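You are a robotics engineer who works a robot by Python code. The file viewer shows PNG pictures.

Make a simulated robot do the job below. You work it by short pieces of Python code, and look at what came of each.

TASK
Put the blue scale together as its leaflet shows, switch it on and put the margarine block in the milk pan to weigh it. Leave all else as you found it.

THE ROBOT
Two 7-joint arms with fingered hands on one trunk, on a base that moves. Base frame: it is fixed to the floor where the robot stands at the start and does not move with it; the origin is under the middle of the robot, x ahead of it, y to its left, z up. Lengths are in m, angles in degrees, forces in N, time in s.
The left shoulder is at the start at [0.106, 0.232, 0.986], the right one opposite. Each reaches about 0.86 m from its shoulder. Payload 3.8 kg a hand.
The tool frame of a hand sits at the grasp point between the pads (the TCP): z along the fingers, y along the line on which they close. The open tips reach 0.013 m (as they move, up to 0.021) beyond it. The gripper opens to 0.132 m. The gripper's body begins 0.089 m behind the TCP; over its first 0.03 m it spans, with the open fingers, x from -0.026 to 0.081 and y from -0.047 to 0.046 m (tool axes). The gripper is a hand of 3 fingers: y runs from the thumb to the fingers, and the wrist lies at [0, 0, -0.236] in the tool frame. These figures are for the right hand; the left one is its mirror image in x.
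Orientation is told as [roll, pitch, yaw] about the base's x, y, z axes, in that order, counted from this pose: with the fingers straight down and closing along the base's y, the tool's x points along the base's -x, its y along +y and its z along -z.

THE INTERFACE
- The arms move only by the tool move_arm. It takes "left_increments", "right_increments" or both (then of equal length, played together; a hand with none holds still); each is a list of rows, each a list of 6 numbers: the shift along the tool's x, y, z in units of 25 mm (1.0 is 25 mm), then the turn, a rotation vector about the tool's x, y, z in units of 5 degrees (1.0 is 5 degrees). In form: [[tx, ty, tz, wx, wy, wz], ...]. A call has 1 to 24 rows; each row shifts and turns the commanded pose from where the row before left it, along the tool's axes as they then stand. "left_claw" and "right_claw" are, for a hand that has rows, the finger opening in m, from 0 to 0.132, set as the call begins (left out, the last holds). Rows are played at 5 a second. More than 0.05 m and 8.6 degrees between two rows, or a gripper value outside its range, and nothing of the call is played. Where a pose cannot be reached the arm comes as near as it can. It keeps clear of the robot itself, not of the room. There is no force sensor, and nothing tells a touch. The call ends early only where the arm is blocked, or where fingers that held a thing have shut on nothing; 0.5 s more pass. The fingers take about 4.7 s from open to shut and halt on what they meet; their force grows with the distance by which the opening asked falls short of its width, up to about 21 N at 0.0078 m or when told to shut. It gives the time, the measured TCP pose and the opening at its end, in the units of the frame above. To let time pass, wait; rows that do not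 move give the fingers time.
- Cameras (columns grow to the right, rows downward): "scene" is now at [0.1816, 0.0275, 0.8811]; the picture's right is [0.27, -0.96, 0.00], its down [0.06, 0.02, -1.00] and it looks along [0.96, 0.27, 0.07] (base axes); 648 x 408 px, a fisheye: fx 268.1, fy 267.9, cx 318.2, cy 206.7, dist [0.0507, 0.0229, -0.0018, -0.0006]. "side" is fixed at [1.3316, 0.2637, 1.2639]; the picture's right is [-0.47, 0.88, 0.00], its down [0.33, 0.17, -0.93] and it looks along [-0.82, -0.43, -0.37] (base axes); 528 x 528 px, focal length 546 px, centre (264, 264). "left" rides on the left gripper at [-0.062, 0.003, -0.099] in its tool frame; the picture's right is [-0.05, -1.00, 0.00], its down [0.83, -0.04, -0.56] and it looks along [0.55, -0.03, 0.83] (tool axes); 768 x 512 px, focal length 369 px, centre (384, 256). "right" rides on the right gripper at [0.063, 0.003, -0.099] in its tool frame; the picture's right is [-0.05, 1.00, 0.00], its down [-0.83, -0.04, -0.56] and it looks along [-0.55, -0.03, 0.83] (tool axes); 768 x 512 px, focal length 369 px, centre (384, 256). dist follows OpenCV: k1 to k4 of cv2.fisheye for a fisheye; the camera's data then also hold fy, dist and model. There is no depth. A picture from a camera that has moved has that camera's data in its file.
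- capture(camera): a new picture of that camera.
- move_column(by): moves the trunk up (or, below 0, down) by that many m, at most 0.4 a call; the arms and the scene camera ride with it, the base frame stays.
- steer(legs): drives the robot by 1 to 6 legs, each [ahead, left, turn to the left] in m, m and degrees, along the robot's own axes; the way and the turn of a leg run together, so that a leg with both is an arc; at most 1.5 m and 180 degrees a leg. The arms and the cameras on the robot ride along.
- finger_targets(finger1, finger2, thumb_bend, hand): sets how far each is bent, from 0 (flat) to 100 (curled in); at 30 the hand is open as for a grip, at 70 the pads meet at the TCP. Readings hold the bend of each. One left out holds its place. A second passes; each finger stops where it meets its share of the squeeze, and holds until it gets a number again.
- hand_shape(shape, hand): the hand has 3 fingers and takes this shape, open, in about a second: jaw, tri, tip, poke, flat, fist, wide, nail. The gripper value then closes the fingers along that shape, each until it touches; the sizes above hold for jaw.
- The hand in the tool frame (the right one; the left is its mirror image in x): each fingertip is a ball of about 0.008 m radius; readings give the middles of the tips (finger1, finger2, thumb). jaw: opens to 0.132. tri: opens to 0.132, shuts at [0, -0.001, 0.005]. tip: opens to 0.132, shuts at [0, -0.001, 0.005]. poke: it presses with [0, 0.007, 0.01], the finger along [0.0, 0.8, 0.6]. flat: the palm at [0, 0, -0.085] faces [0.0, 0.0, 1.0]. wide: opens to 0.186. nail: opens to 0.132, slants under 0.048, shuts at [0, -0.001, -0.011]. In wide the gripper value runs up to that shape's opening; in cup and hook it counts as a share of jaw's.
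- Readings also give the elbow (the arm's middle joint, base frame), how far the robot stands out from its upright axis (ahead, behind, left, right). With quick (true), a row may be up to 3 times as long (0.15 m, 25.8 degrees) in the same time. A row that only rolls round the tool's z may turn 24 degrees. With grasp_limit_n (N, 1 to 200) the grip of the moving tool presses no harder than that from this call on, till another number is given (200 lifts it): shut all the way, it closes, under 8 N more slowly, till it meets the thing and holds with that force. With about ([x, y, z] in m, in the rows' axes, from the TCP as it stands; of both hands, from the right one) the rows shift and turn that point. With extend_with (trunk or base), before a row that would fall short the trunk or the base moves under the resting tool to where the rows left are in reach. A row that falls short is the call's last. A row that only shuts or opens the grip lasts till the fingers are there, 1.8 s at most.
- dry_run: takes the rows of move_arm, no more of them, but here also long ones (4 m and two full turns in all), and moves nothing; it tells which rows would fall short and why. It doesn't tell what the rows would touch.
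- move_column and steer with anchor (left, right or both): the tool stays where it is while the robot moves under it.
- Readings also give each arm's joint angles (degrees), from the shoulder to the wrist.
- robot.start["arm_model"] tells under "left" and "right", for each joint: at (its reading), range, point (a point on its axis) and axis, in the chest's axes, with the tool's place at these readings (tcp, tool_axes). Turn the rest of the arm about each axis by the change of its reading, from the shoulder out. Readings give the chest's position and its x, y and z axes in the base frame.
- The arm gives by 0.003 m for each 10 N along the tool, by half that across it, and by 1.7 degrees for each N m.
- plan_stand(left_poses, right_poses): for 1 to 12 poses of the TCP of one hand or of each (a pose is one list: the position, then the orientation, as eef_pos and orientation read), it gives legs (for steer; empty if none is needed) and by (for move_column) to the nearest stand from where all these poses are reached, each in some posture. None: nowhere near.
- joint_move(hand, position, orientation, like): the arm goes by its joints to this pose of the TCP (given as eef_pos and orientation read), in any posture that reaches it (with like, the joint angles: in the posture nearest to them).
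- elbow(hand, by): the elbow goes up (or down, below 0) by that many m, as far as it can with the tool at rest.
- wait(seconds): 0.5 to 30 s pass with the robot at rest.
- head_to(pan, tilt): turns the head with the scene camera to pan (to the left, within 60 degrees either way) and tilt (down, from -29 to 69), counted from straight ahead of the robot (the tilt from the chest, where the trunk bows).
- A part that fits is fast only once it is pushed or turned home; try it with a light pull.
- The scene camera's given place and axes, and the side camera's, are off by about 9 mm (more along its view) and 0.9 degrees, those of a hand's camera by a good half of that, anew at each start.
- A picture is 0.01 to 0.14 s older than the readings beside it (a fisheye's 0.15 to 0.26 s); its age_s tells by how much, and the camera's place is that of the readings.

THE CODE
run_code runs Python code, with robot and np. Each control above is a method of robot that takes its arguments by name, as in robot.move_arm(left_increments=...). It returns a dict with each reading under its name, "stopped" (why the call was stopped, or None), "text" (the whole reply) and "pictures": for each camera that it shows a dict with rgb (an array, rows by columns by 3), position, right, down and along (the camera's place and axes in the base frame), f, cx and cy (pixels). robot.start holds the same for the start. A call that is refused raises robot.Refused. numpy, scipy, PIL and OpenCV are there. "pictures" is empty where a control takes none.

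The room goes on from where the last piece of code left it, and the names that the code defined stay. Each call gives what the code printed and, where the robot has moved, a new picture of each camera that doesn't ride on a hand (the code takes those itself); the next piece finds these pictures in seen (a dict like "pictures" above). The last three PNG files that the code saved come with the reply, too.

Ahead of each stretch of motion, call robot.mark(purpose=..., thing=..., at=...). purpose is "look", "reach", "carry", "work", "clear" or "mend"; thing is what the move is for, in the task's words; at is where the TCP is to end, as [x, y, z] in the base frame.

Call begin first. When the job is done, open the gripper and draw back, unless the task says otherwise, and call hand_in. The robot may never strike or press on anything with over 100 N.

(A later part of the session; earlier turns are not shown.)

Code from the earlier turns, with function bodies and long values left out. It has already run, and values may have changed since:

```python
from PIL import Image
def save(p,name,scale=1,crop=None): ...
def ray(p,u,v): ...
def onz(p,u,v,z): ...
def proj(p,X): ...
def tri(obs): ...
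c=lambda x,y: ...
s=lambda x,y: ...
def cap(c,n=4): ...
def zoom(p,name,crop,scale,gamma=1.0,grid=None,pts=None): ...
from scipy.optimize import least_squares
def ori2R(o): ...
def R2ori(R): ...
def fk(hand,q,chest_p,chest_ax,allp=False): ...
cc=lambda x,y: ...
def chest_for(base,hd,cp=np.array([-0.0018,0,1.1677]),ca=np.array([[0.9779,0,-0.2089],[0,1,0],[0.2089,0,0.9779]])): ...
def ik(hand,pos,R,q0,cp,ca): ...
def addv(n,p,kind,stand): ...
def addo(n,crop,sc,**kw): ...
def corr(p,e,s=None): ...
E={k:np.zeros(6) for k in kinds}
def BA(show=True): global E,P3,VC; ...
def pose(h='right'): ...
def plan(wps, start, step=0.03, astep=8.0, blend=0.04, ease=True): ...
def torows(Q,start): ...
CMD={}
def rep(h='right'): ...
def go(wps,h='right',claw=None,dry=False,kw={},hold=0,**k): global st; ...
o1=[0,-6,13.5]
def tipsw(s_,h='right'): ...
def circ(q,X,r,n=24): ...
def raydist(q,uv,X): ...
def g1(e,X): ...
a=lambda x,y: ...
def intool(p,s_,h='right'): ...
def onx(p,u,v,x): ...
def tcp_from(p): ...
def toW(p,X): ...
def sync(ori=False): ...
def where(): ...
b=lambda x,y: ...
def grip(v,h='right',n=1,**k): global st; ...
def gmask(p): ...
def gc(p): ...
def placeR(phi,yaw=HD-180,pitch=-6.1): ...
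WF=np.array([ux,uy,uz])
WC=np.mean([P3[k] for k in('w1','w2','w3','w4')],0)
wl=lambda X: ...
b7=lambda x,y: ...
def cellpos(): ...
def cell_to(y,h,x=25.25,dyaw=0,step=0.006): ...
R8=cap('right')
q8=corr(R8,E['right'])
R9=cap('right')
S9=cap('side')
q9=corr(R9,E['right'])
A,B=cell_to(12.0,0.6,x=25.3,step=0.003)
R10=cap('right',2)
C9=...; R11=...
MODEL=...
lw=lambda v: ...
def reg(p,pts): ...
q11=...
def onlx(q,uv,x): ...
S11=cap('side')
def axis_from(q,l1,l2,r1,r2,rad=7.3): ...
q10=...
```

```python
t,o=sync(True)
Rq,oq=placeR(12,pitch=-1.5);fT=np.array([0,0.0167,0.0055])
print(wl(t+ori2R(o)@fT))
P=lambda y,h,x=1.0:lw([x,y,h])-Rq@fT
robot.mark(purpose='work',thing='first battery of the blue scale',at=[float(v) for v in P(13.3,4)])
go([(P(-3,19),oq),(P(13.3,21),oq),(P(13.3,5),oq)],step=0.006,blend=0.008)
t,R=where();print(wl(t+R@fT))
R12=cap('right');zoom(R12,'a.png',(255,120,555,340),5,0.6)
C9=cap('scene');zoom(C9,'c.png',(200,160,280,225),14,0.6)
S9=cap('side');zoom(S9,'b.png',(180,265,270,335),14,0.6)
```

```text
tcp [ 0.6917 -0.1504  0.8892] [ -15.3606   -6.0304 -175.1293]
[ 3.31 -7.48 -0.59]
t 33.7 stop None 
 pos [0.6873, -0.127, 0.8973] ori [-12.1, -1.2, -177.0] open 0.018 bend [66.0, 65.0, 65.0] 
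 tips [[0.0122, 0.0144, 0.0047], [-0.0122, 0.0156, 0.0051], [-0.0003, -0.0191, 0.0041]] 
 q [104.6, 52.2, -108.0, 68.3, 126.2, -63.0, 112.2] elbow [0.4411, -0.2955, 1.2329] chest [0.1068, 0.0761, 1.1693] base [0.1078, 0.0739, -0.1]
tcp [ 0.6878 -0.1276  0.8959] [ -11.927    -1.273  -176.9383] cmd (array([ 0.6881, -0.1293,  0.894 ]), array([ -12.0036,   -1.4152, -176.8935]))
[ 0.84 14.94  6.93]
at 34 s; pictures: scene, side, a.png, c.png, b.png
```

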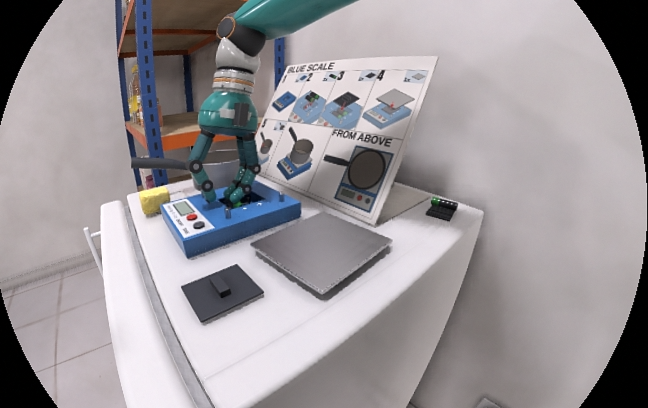

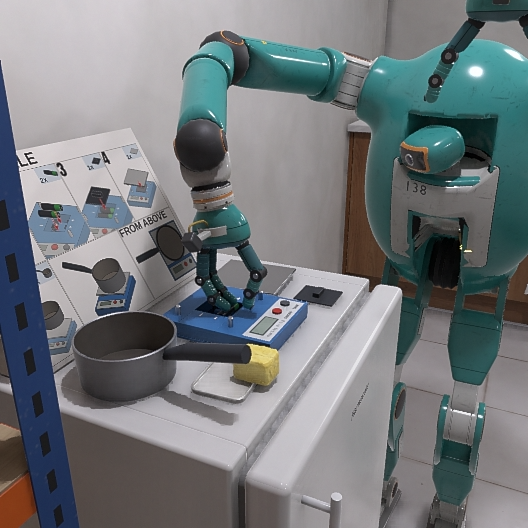

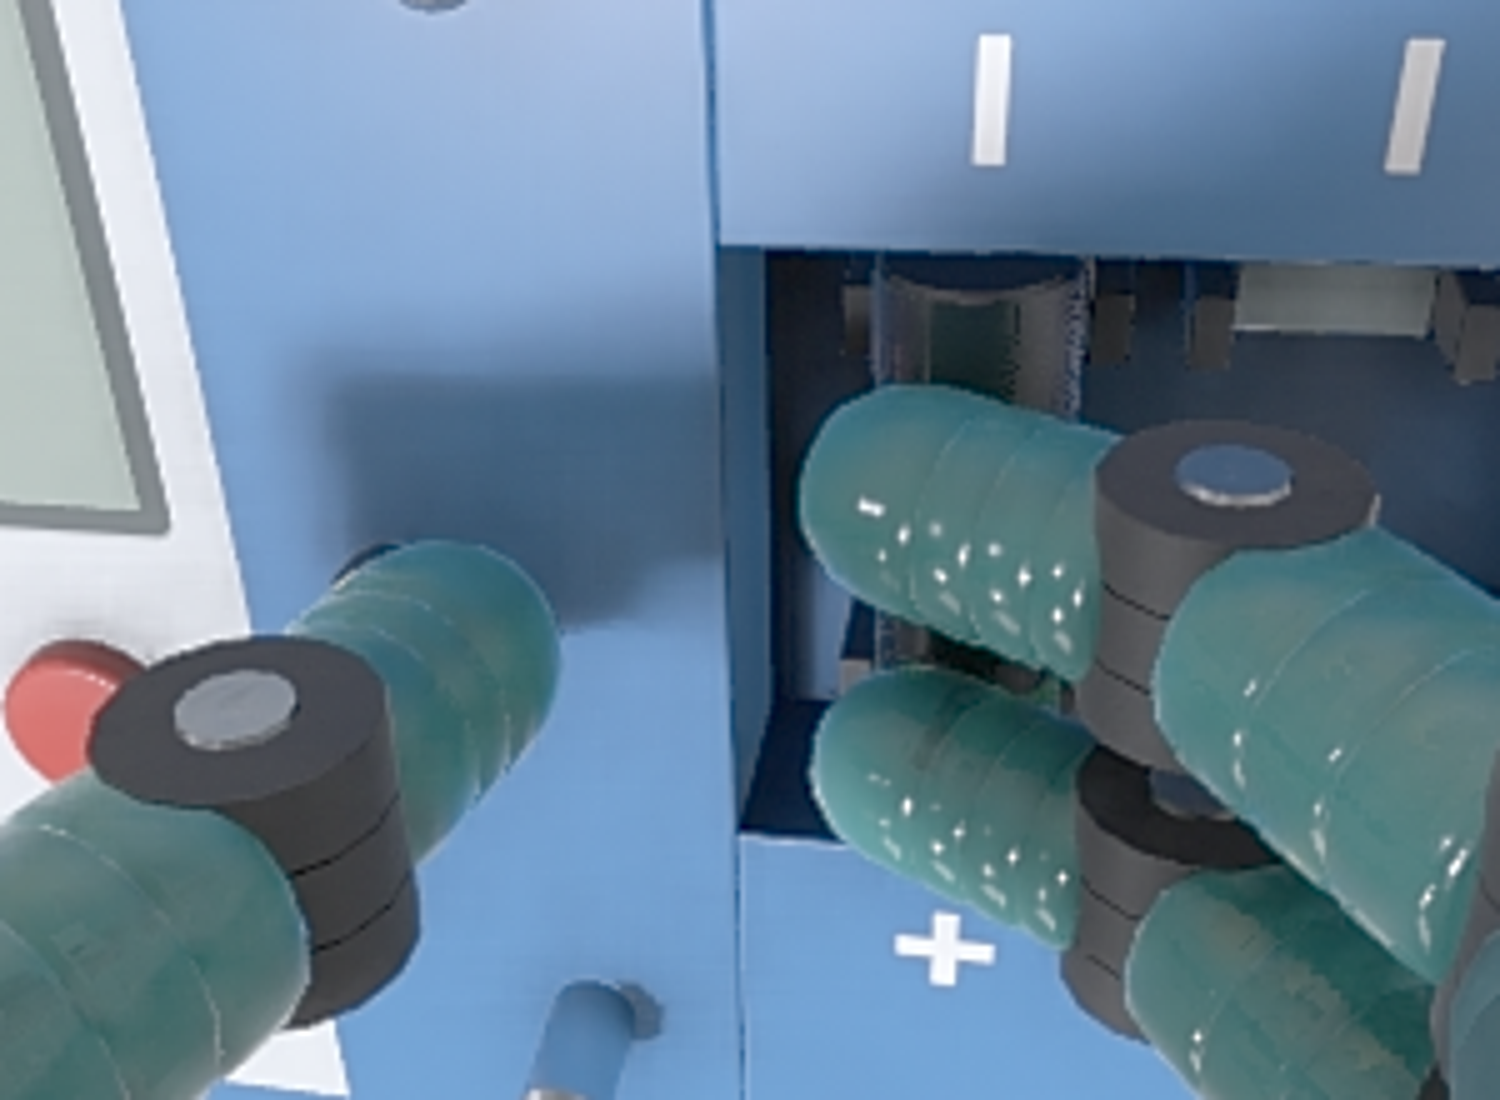

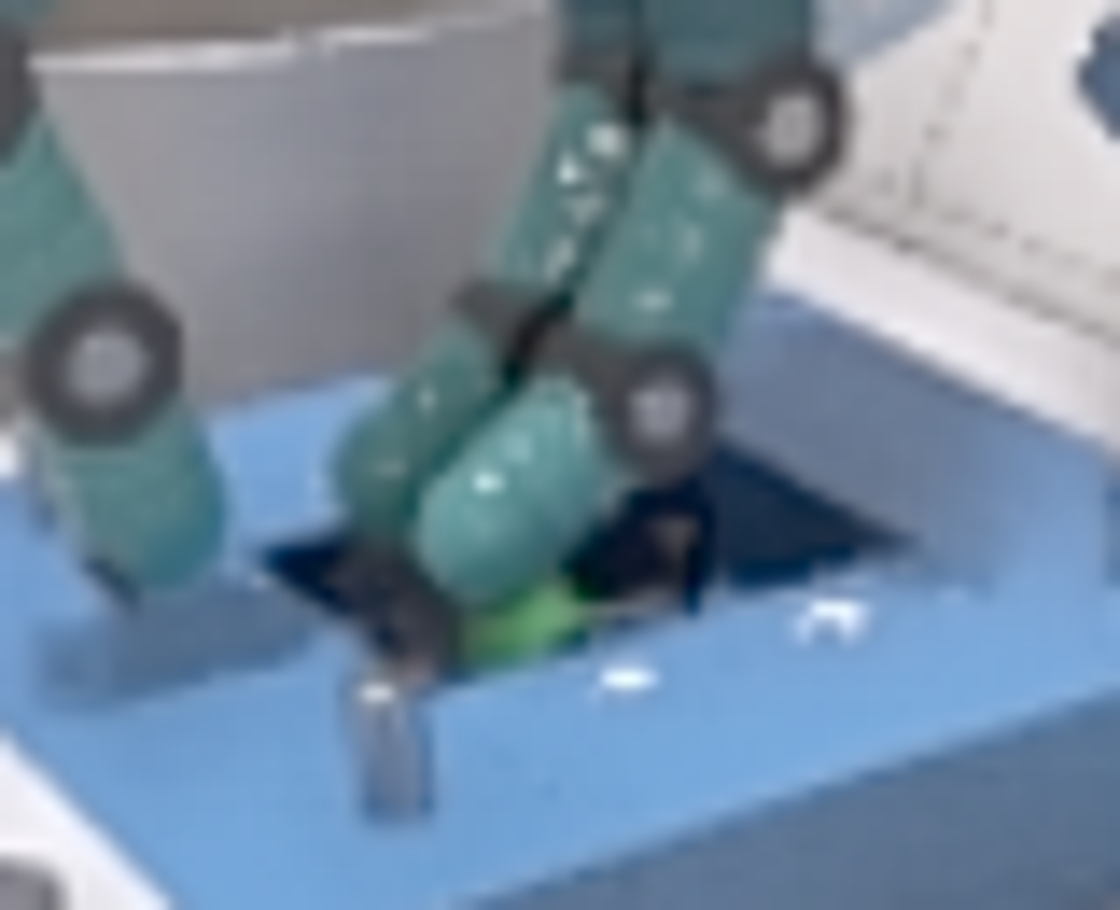

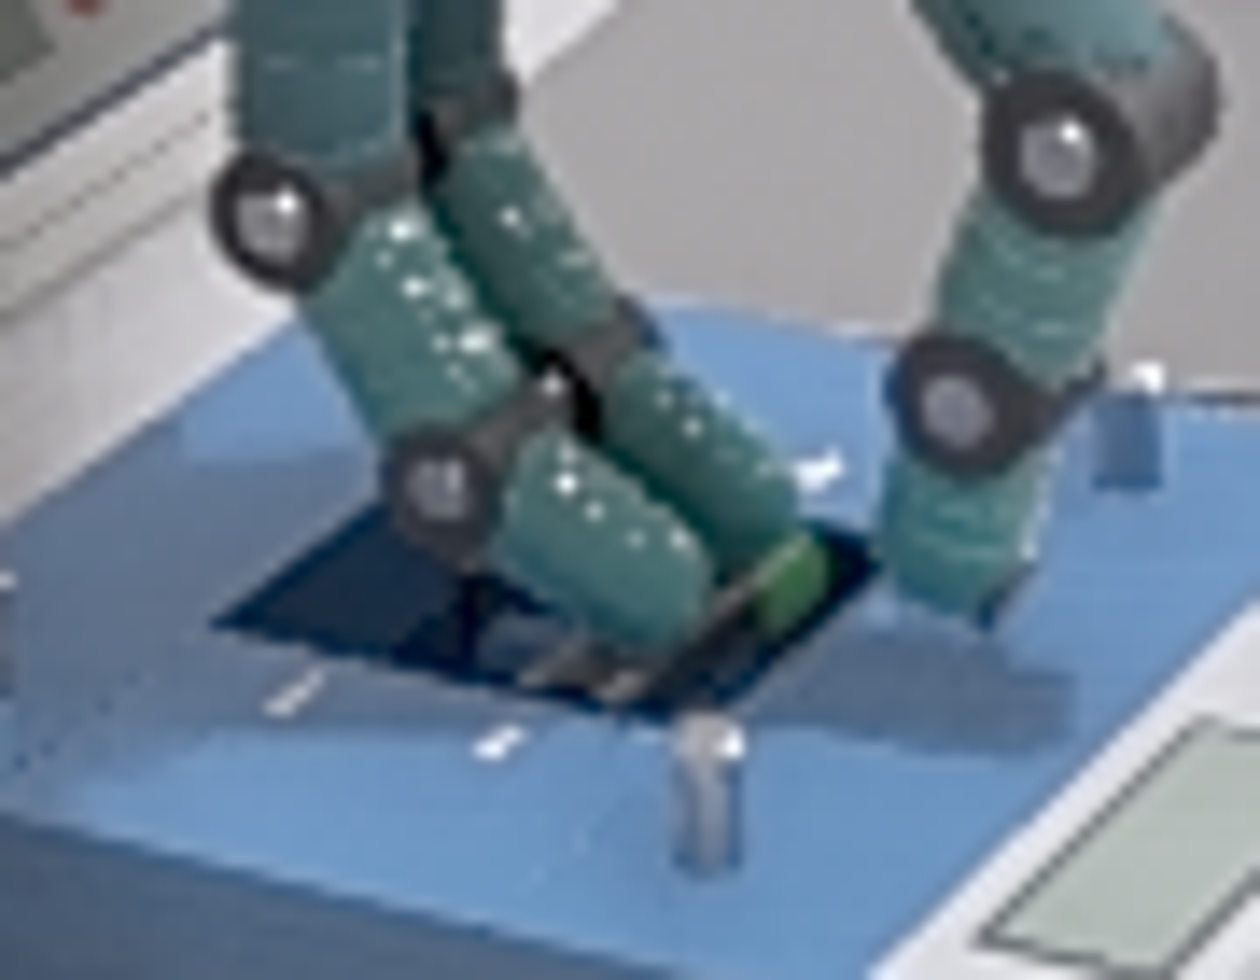

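```python
q12=reg(R12,{k:b7(*v) for k,v in dict(w4=(719,245),m2=(992,100),m1=(1414,106),p2=(944,949),w2=(738,836)).items()})
pp=wl(onz(q12,*b7(1211,368),WC[2]-0.0094));print(pp)
print('saddle',onlx(q12,b7(1240,327),pp[0]),onlx(q12,b7(1428,333),pp[0]))
print('saddle tri',wl(tri([(q12,*b7(1334,330)),(VC['R2'],320+632/12,250+645/12)])[0]))
for x in (24.5,25.2,26): print('cell top',onlx(q12,b7(983,295),x))
print(wl(tri([(q12,*b7(983,295)),(VC['S'],180+555/14,265+680/14)])[0]))
```

```text
reg [-0.1294  0.5884 -0.4046] 0.31762572119859556
[14.39 -3.77 -9.4 ]
saddle [ 14.39    -6.1661 -16.712 ] [ 14.39   -19.6641 -16.8652]
saddle tri [ 14.33 -12.92 -16.93]
cell top [24.5    12.5554  2.0528]
cell top [25.2    12.4989  3.6499]
cell top [26.     12.4344  5.4751]
[24.53 12.52  2.02]
at 34 s; pictures: none, as the robot has not moved
```

```python
t,o=sync(True)
go([(t+WF.T@np.array([0,-0.003,-0.002]),o),(t+WF.T@np.array([0,-0.004,-0.007]),o)],step=0.002,blend=0.001,ease=False)
t,R=where();print(wl(t+R@fT))
R13=cap('right');zoom(R13,'a.png',(255,120,555,340),5,0.6)
C9=cap('scene');zoom(C9,'c.png',(200,160,280,225),14,0.6)
S9=cap('side');zoom(S9,'b.png',(180,265,270,335),14,0.6)
```

```text
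tcp [ 0.6878 -0.1276  0.8959] [ -11.927    -1.273  -176.9383]
t 35.2 stop None 
 pos [0.6864, -0.1299, 0.892] ori [-11.8, -1.2, -176.9] open 0.0179 bend [66.0, 66.0, 65.0] 
 tips [[0.0127, 0.0152, 0.0041], [-0.0122, 0.0156, 0.0051], [-0.0003, -0.0191, 0.0041]] 
 q [104.0, 52.1, -107.9, 67.8, 125.8, -62.8, 111.9] elbow [0.4421, -0.2918, 1.2281] chest [0.1067, 0.0774, 1.1682] base [0.1078, 0.0739, -0.1]
tcp [ 0.688  -0.1297  0.8919] [ -11.7146   -1.2847 -176.8527] cmd (array([ 0.688 , -0.1316,  0.8889]), array([ -11.927 ,   -1.273 , -176.9383]))
[ 0.94 12.85  3.01]
at 35 s; pictures: scene, side, a.png, c.png, b.png
```

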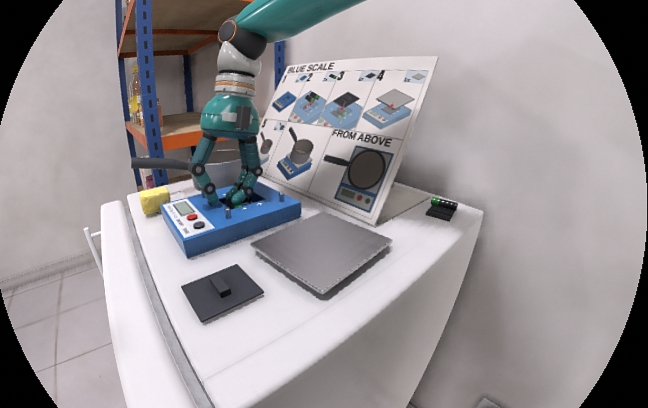

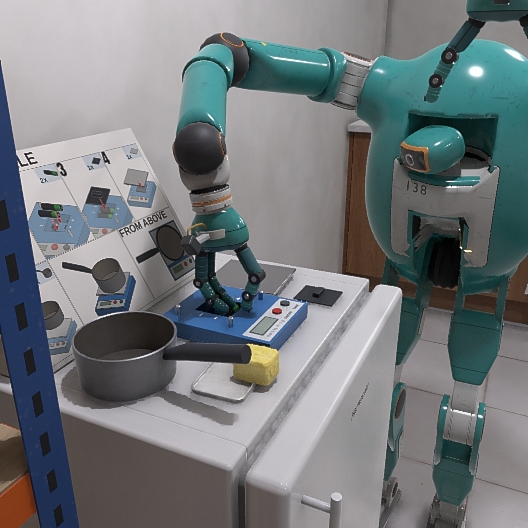

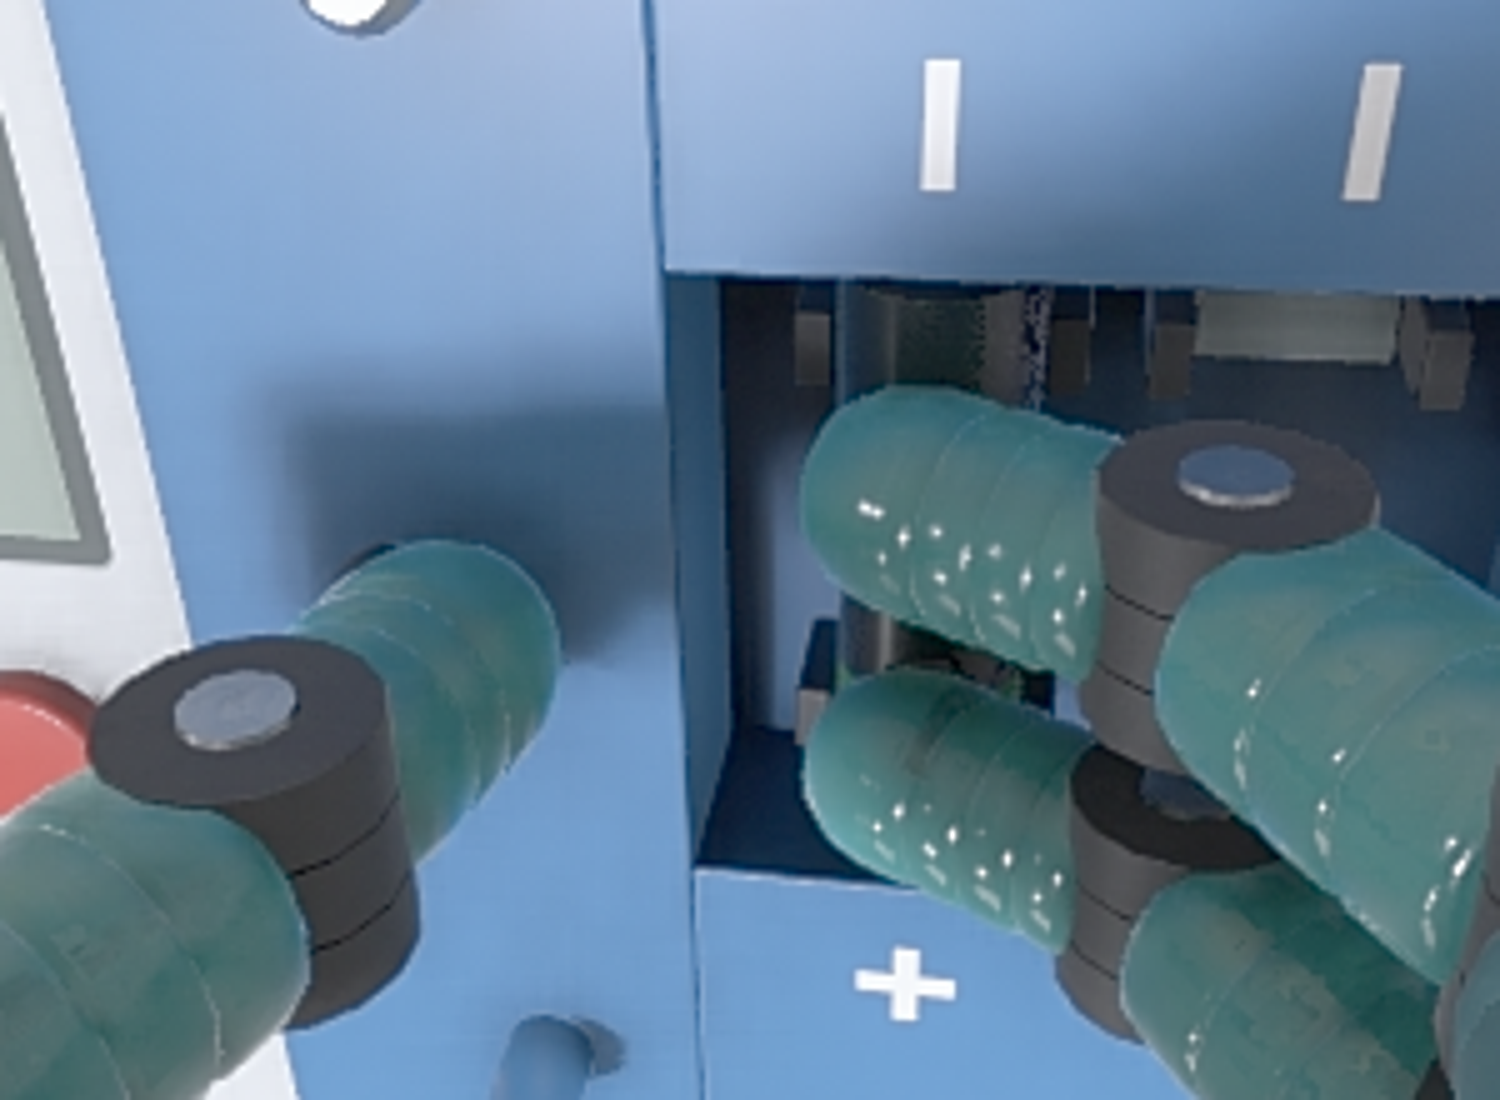

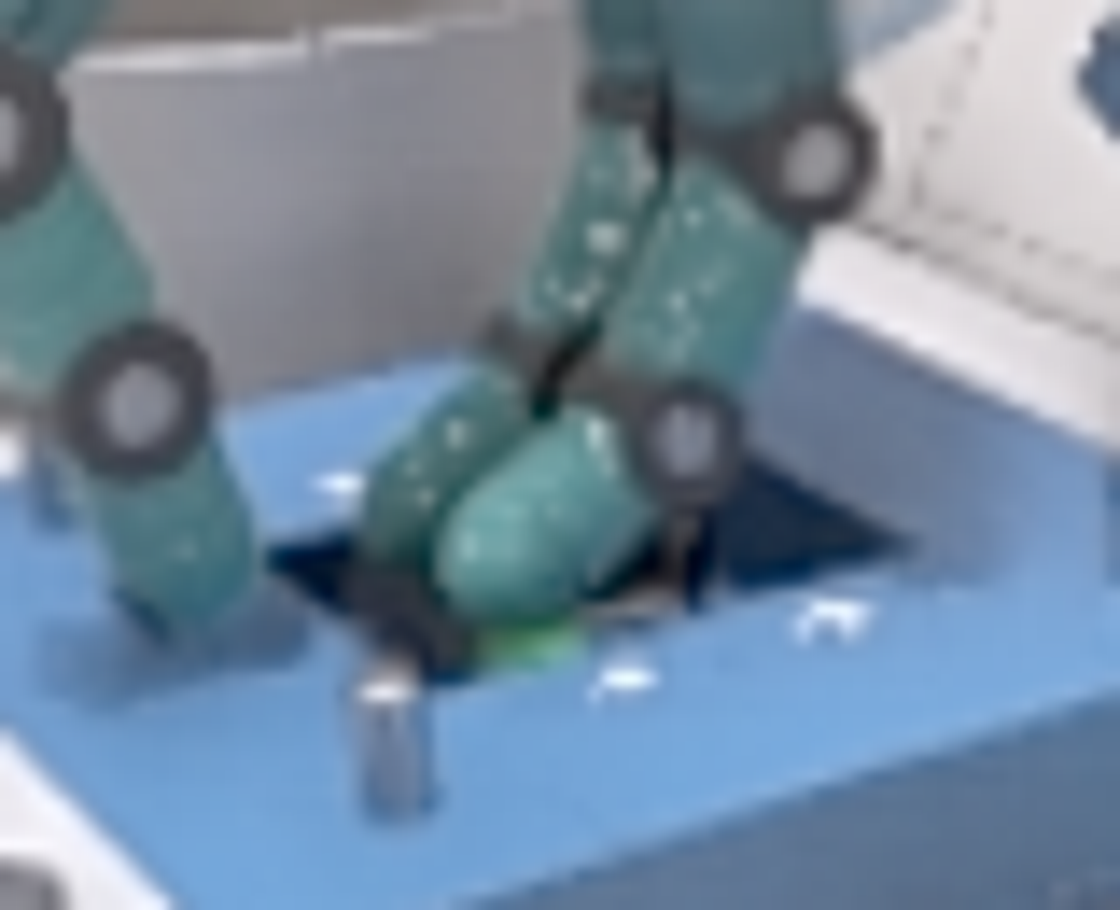

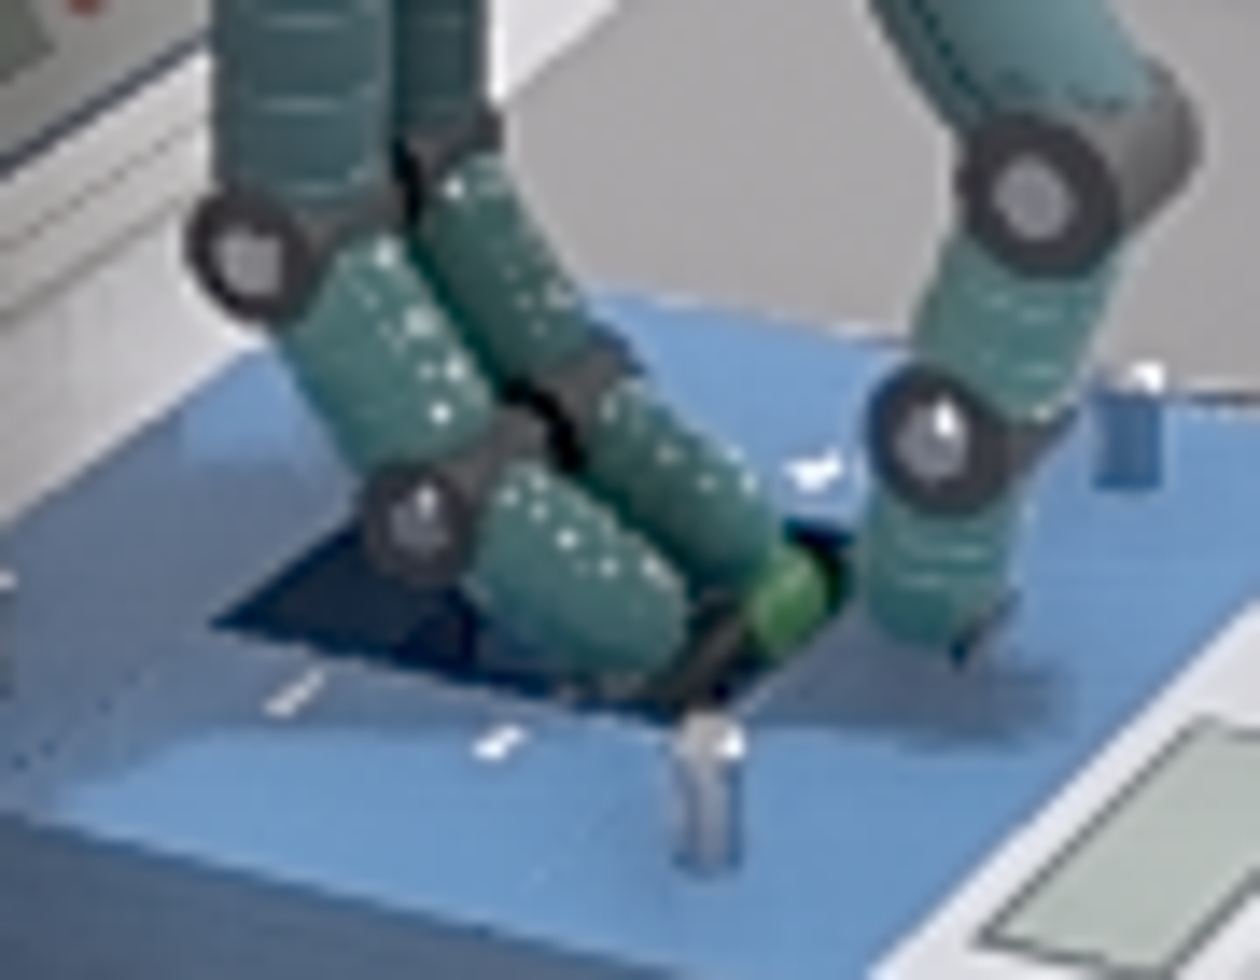

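```python
q13=reg(R13,{k:b7(*v) for k,v in dict(w4=(665,270),m2=(940,125),m1=(1372,132),p2=(905,984),w2=(695,868)).items()})
for x in (24.5,25.2): print('cell top',onlx(q13,b7(940,297),x))
t,o=sync(True)
go([(t+np.array([0,0,-0.0025]),o)],step=0.002,ease=False)
t,R=where();print(wl(t+R@fT))
R14=cap('right');zoom(R14,'b.png',(255,120,555,340),5,0.6)
t,o=sync(True)
robot.mark(purpose='clear',thing='first battery of the blue scale',at=[0.680,-0.140,0.925])
go([(t+np.array([0,0,0.014]),o),((0.680,-0.140,0.925),(-8,-2,-175))],step=0.015,blend=0.008,claw=0.024)
R15=cap('right');zoom(R15,'a.png',(255,100,555,320),5,0.6)
C9=cap('scene');S9=cap('side')
def duo(C,S,name,cc=(200,160,280,225),sc=(180,265,270,330),k=10):
    zoom(C,'_c.png',cc,k,0.6);zoom(S,'_s.png',sc,k,0.6);A=Image.open('_c.png');B=Image.open('_s.png')
    im=Image.new('RGB',(A.width+B.width,max(A.height,B.height)));im.paste(A,(0,0));im.paste(B,(A.width,0))
    import os;os.remove('_c.png');os.remove('_s.png');im.save(name)
duo(C9,S9,'c.png')
```

```text
reg [-0.1126 -0.2375 -1.0478] 0.5419379464691474
cell top [24.5    12.4745 -2.1253]
cell top [25.2    12.3869 -0.5367]
tcp [ 0.688  -0.1297  0.8919] [ -11.7146   -1.2847 -176.8527]
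t 36.0 stop None 
 pos [0.6881, -0.1293, 0.8926] ori [-11.8, -1.1, -176.9] open 0.0183 bend [65.0, 65.0, 65.0] 
 tips [[0.0117, 0.0157, 0.0058], [-0.0122, 0.0156, 0.0051], [-0.0003, -0.0191, 0.0041]] 
 q [104.0, 52.1, -107.9, 67.9, 125.7, -62.7, 112.0] elbow [0.4421, -0.2918, 1.2281] chest [0.1065, 0.0776, 1.1682] base [0.1078, 0.0739, -0.1]
tcp [ 0.6884 -0.1303  0.8925] [ -11.8075   -1.1451 -176.7219] cmd (array([ 0.688 , -0.1297,  0.8894]), array([ -11.7146,   -1.2847, -176.8527]))
[ 1.35 12.27  3.57]
tcp [ 0.6884 -0.1303  0.8925] [ -11.8075   -1.1451 -176.7219]
t 37.3 stop None 
 pos [0.6775, -0.1421, 0.9173] ori [-8.1, -2.4, -175.0] open 0.0236 bend [62.0, 62.0, 63.0] 
 tips [[0.0123, 0.0197, 0.0049], [-0.0127, 0.0208, 0.0059], [0.0005, -0.0205, 0.0044]] 
 q [107.6, 53.8, -108.8, 70.8, 123.5, -67.0, 113.3] elbow [0.4376, -0.2985, 1.2521] chest [0.1072, 0.0781, 1.1691] base [0.1078, 0.0739, -0.1]
at 37 s; pictures: scene, side, b.png, a.png, c.png
```

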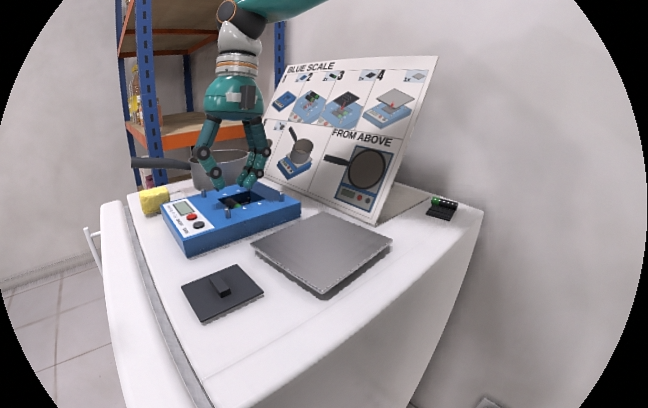

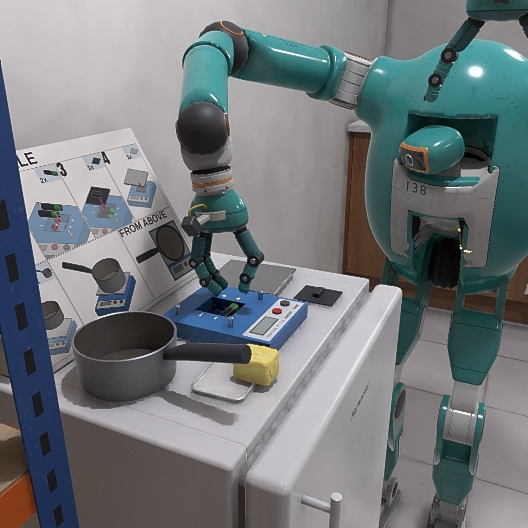

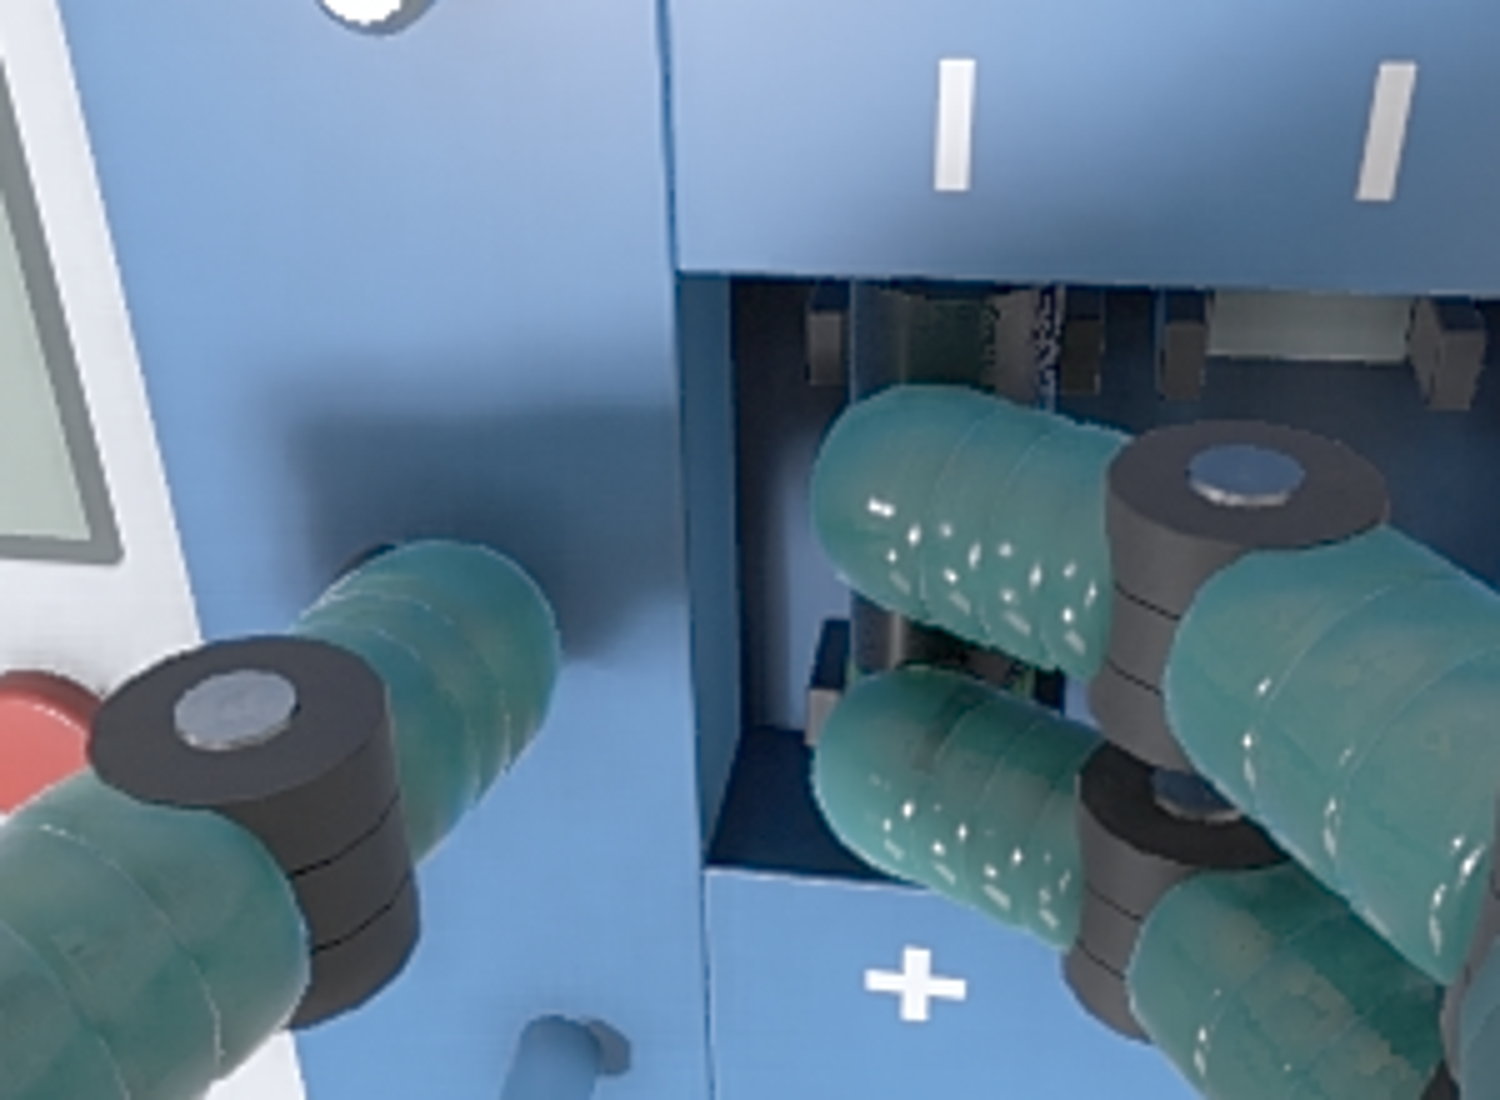

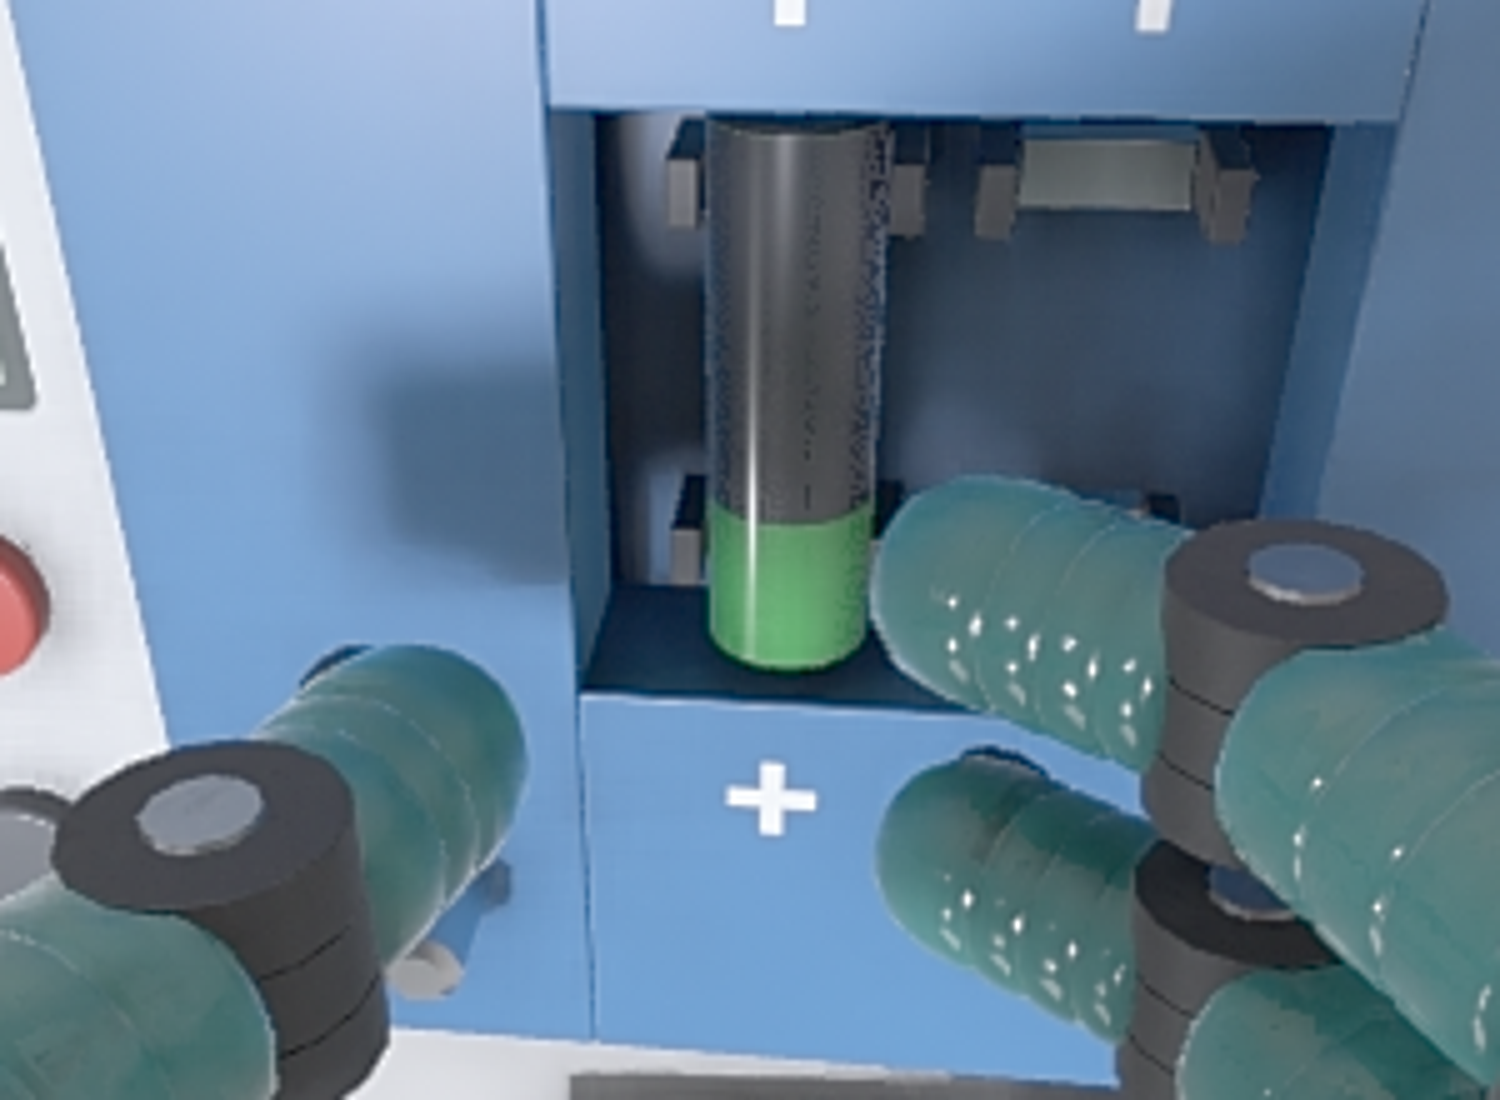

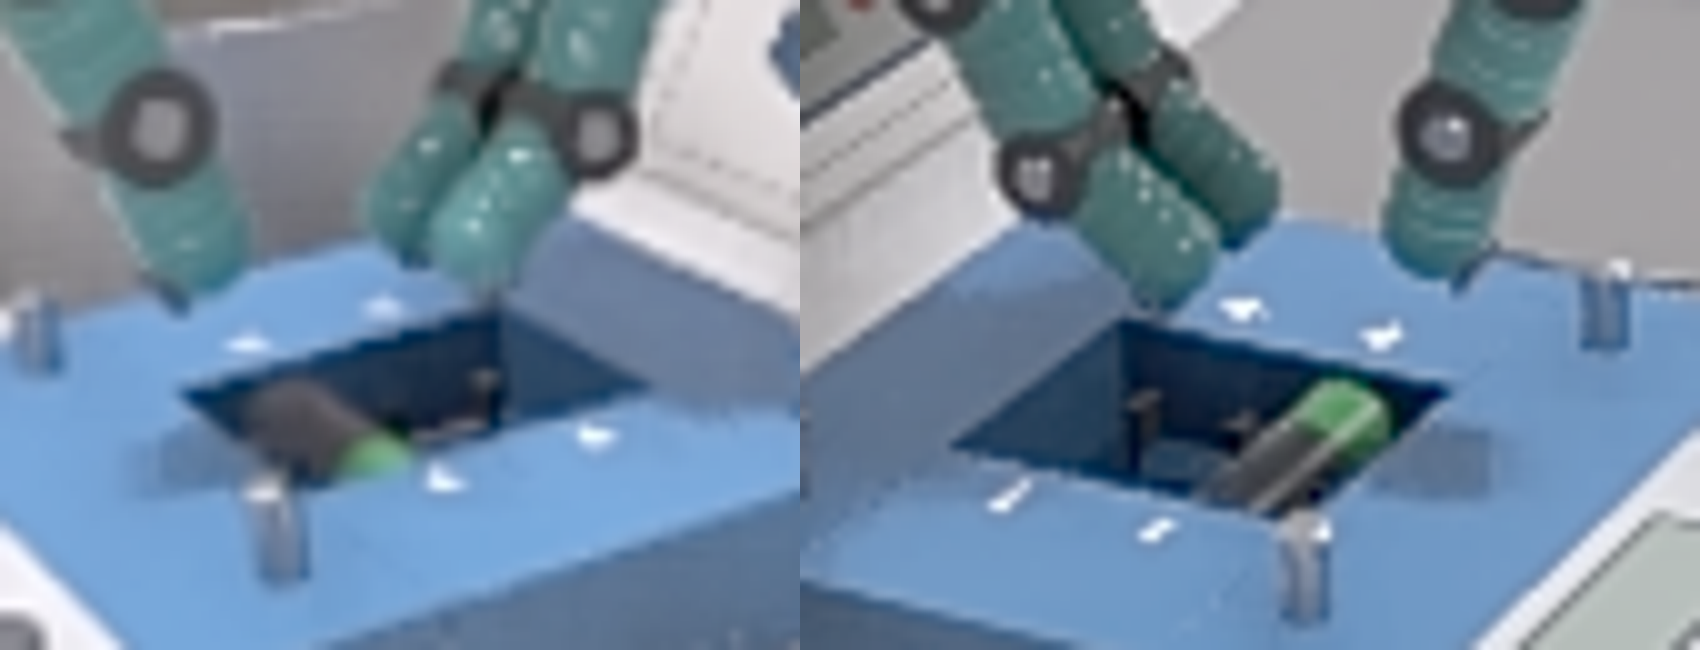

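```python
b5=lambda x,y:(255+x/5,100+y/5)
q15=reg(R15,{k:b5(*v) for k,v in dict(w4=(549,106),w3=(1398,123),p2=(771,798),w2=(580,693)).items()})
print(onlx(q15,b5(795,135),24.5),onlx(q15,b5(788,671),-24.0))
robot.mark(purpose='reach',thing='second battery of the blue scale',at=[0.4893,-0.4533,0.869])
t,o=sync(True)
w=[((0.65,-0.165,0.945),(-5,-4,-150)),((0.50,-0.27,0.95),(0,-6,-40)),((0.462,-0.40,0.935),(0,-6,5)),((0.4865,-0.4535,0.900),o1)]
print(len(plan(w,CMD['right'],astep=8.4,blend=0.05)))
if onlx(q15,b5(788,671),-24.0)[2]<-1:
    go(w,astep=8.4,blend=0.05);where()
    R16=cap('right');zoom(R16,'a.png',(255,100,555,320),5,0.6)
```

```text
reg [ 0.6865  0.     -1.1929] 0.4845869053082197
[24.5    12.2804 -1.045 ] [-24.      11.6156  -1.6787]
tcp [ 0.6779 -0.1423  0.917 ] [  -8.0837   -2.3908 -175.0004]
25
t 43.3 stop None 
 pos [0.487, -0.4558, 0.901] ori [0.2, -6.1, 13.5] open 0.0235 bend [63.0, 62.0, 63.0] 
 tips [[0.0123, 0.0197, 0.0049], [-0.0127, 0.0208, 0.0059], [0.0005, -0.0205, 0.0044]] 
 q [98.5, 108.3, -111.1, 102.3, 103.7, -57.1, -96.0] elbow [0.1908, -0.4687, 1.2618] chest [0.1075, 0.0779, 1.1691] base [0.1078, 0.0739, -0.1]
tcp [ 0.4867 -0.4542  0.9004] [ 0.0955 -6.1893 13.4887] cmd (array([ 0.4865, -0.4535,  0.9   ]), array([ 0. , -6. , 13.5]))
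at 43 s; pictures: scene, side, a.png
```

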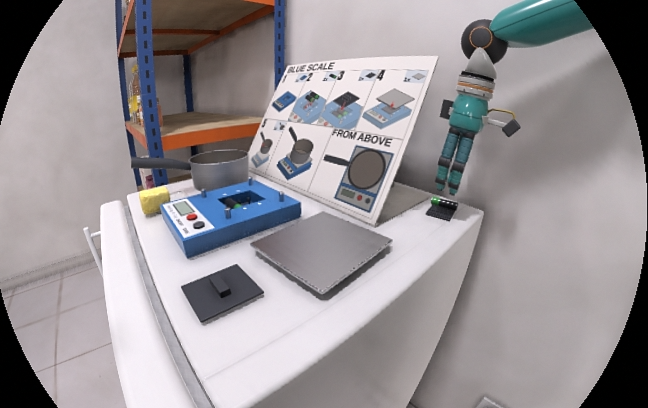

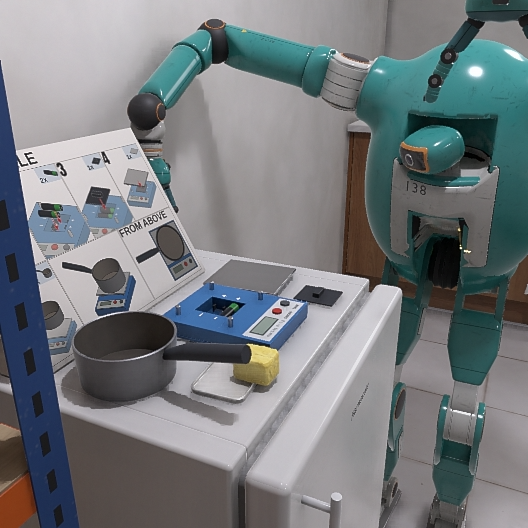

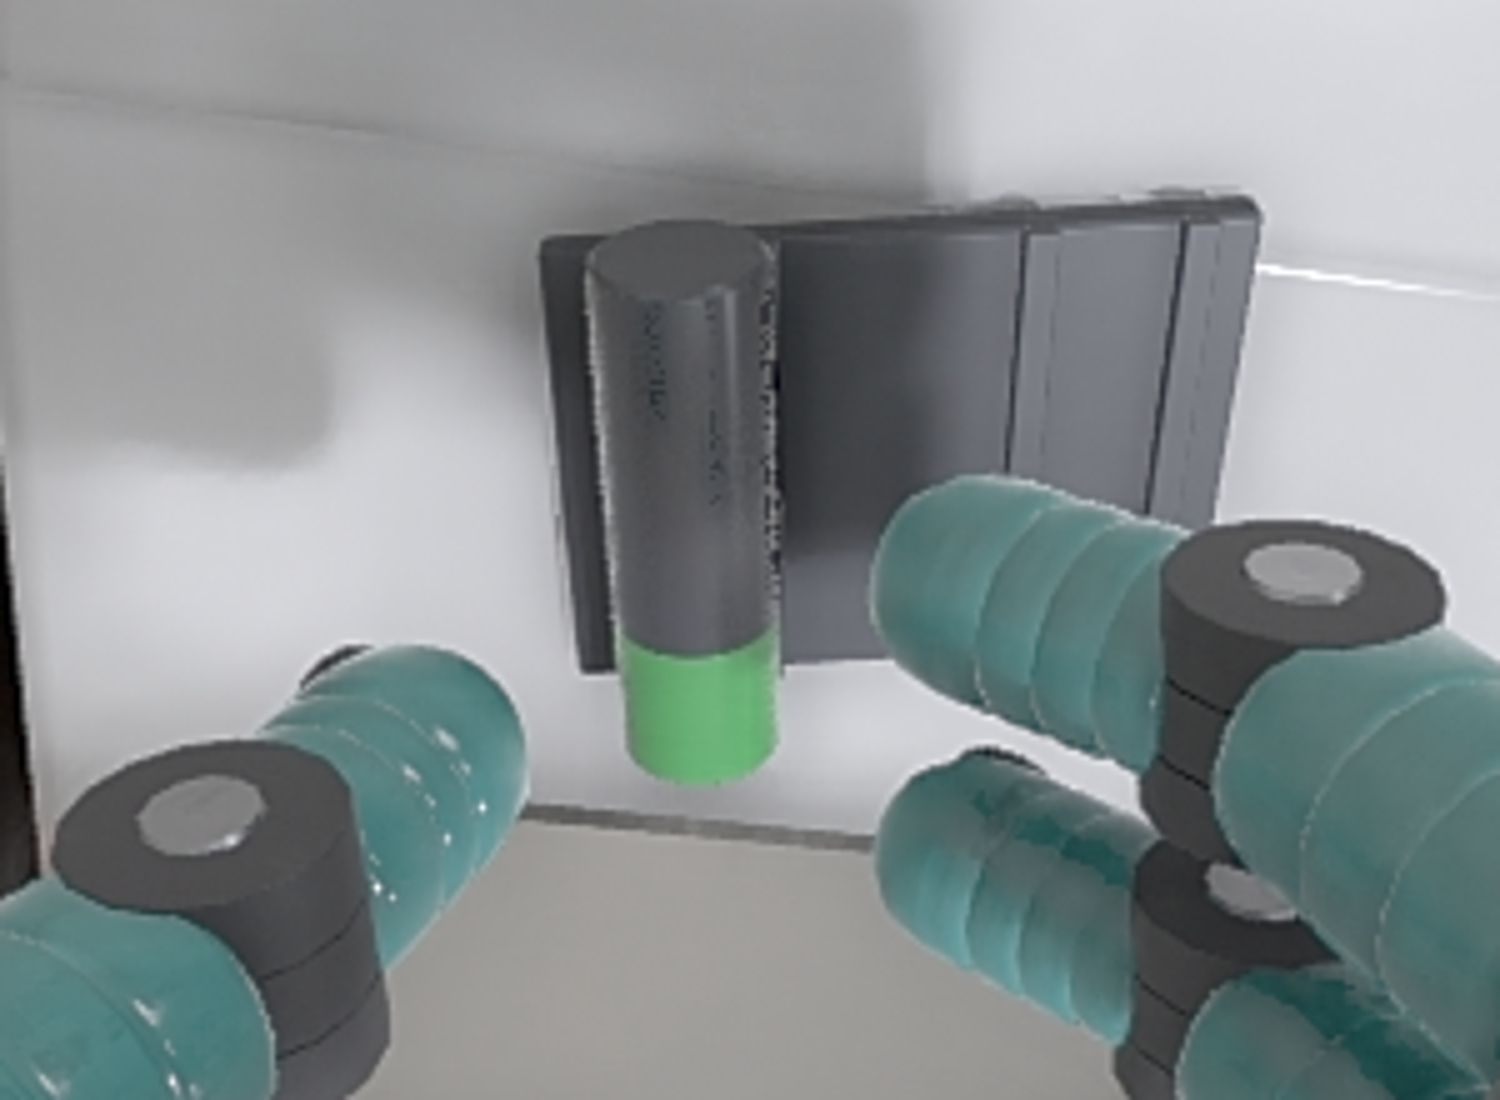

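```python
q16=corr(R16,E['right']);A=onz(q16,*b5(682,260),0.8623);B=onz(q16,*b5(702,785),0.8693);c2=(A+B)/2;print(A,B,c2)
t,o=sync(True)
tg=np.array([c2[0]-0.0008,c2[1]+0.0002,0.8692])
go([(tg+[0,0,0.016],o1),(tg,o1)],step=0.012,blend=0.008);t,R=where()
if t[2]<0.8705:
    grip(0.0,grasp_limit_n=6);where()
R17=cap('right');zoom(R17,'a.png',(255,140,555,340),5,0.6)
```

```text
[ 0.4657 -0.4581  0.8623] [ 0.5129 -0.4472  0.8693] [ 0.4893 -0.4527  0.8658]
tcp [ 0.4867 -0.4542  0.9004] [ 0.0955 -6.1893 13.4887]
t 44.3 stop None 
 pos [0.4893, -0.4525, 0.8695] ori [-0.1, -5.7, 13.5] open 0.0239 bend [63.0, 62.0, 63.0] 
 tips [[0.0123, 0.0197, 0.0049], [-0.0127, 0.0208, 0.0059], [0.0005, -0.0205, 0.0044]] 
 q [94.9, 105.1, -112.5, 101.2, 102.9, -52.1, -94.7] elbow [0.2076, -0.4682, 1.2588] chest [0.1072, 0.0781, 1.1691] base [0.1078, 0.0739, -0.1]
tcp [ 0.4882 -0.4519  0.8704] [-0.2397 -5.7864 13.5102] cmd (array([ 0.4885, -0.4525,  0.8692]), array([ 0. , -6. , 13.5]))
t 45.7 stop None 
 pos [0.4891, -0.4526, 0.8694] ori [-0.1, -5.7, 13.5] open 0.0094 bend [67.0, 67.0, 67.0] 
 tips [[0.0114, 0.0127, 0.0051], [-0.0121, 0.0123, 0.0052], [0.0004, -0.0143, 0.0035]] 
 q [94.9, 105.1, -112.5, 101.3, 102.8, -52.0, -94.7] elbow [0.2076, -0.4682, 1.2588] chest [0.1071, 0.0781, 1.1691] base [0.1078, 0.0739, -0.1]
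tcp [ 0.4882 -0.452   0.8702] [-0.254  -5.8169 13.5123] cmd (array([ 0.4885, -0.4525,  0.8692]), array([ 0. , -6. , 13.5]))
at 46 s; pictures: scene, side, a.png
```

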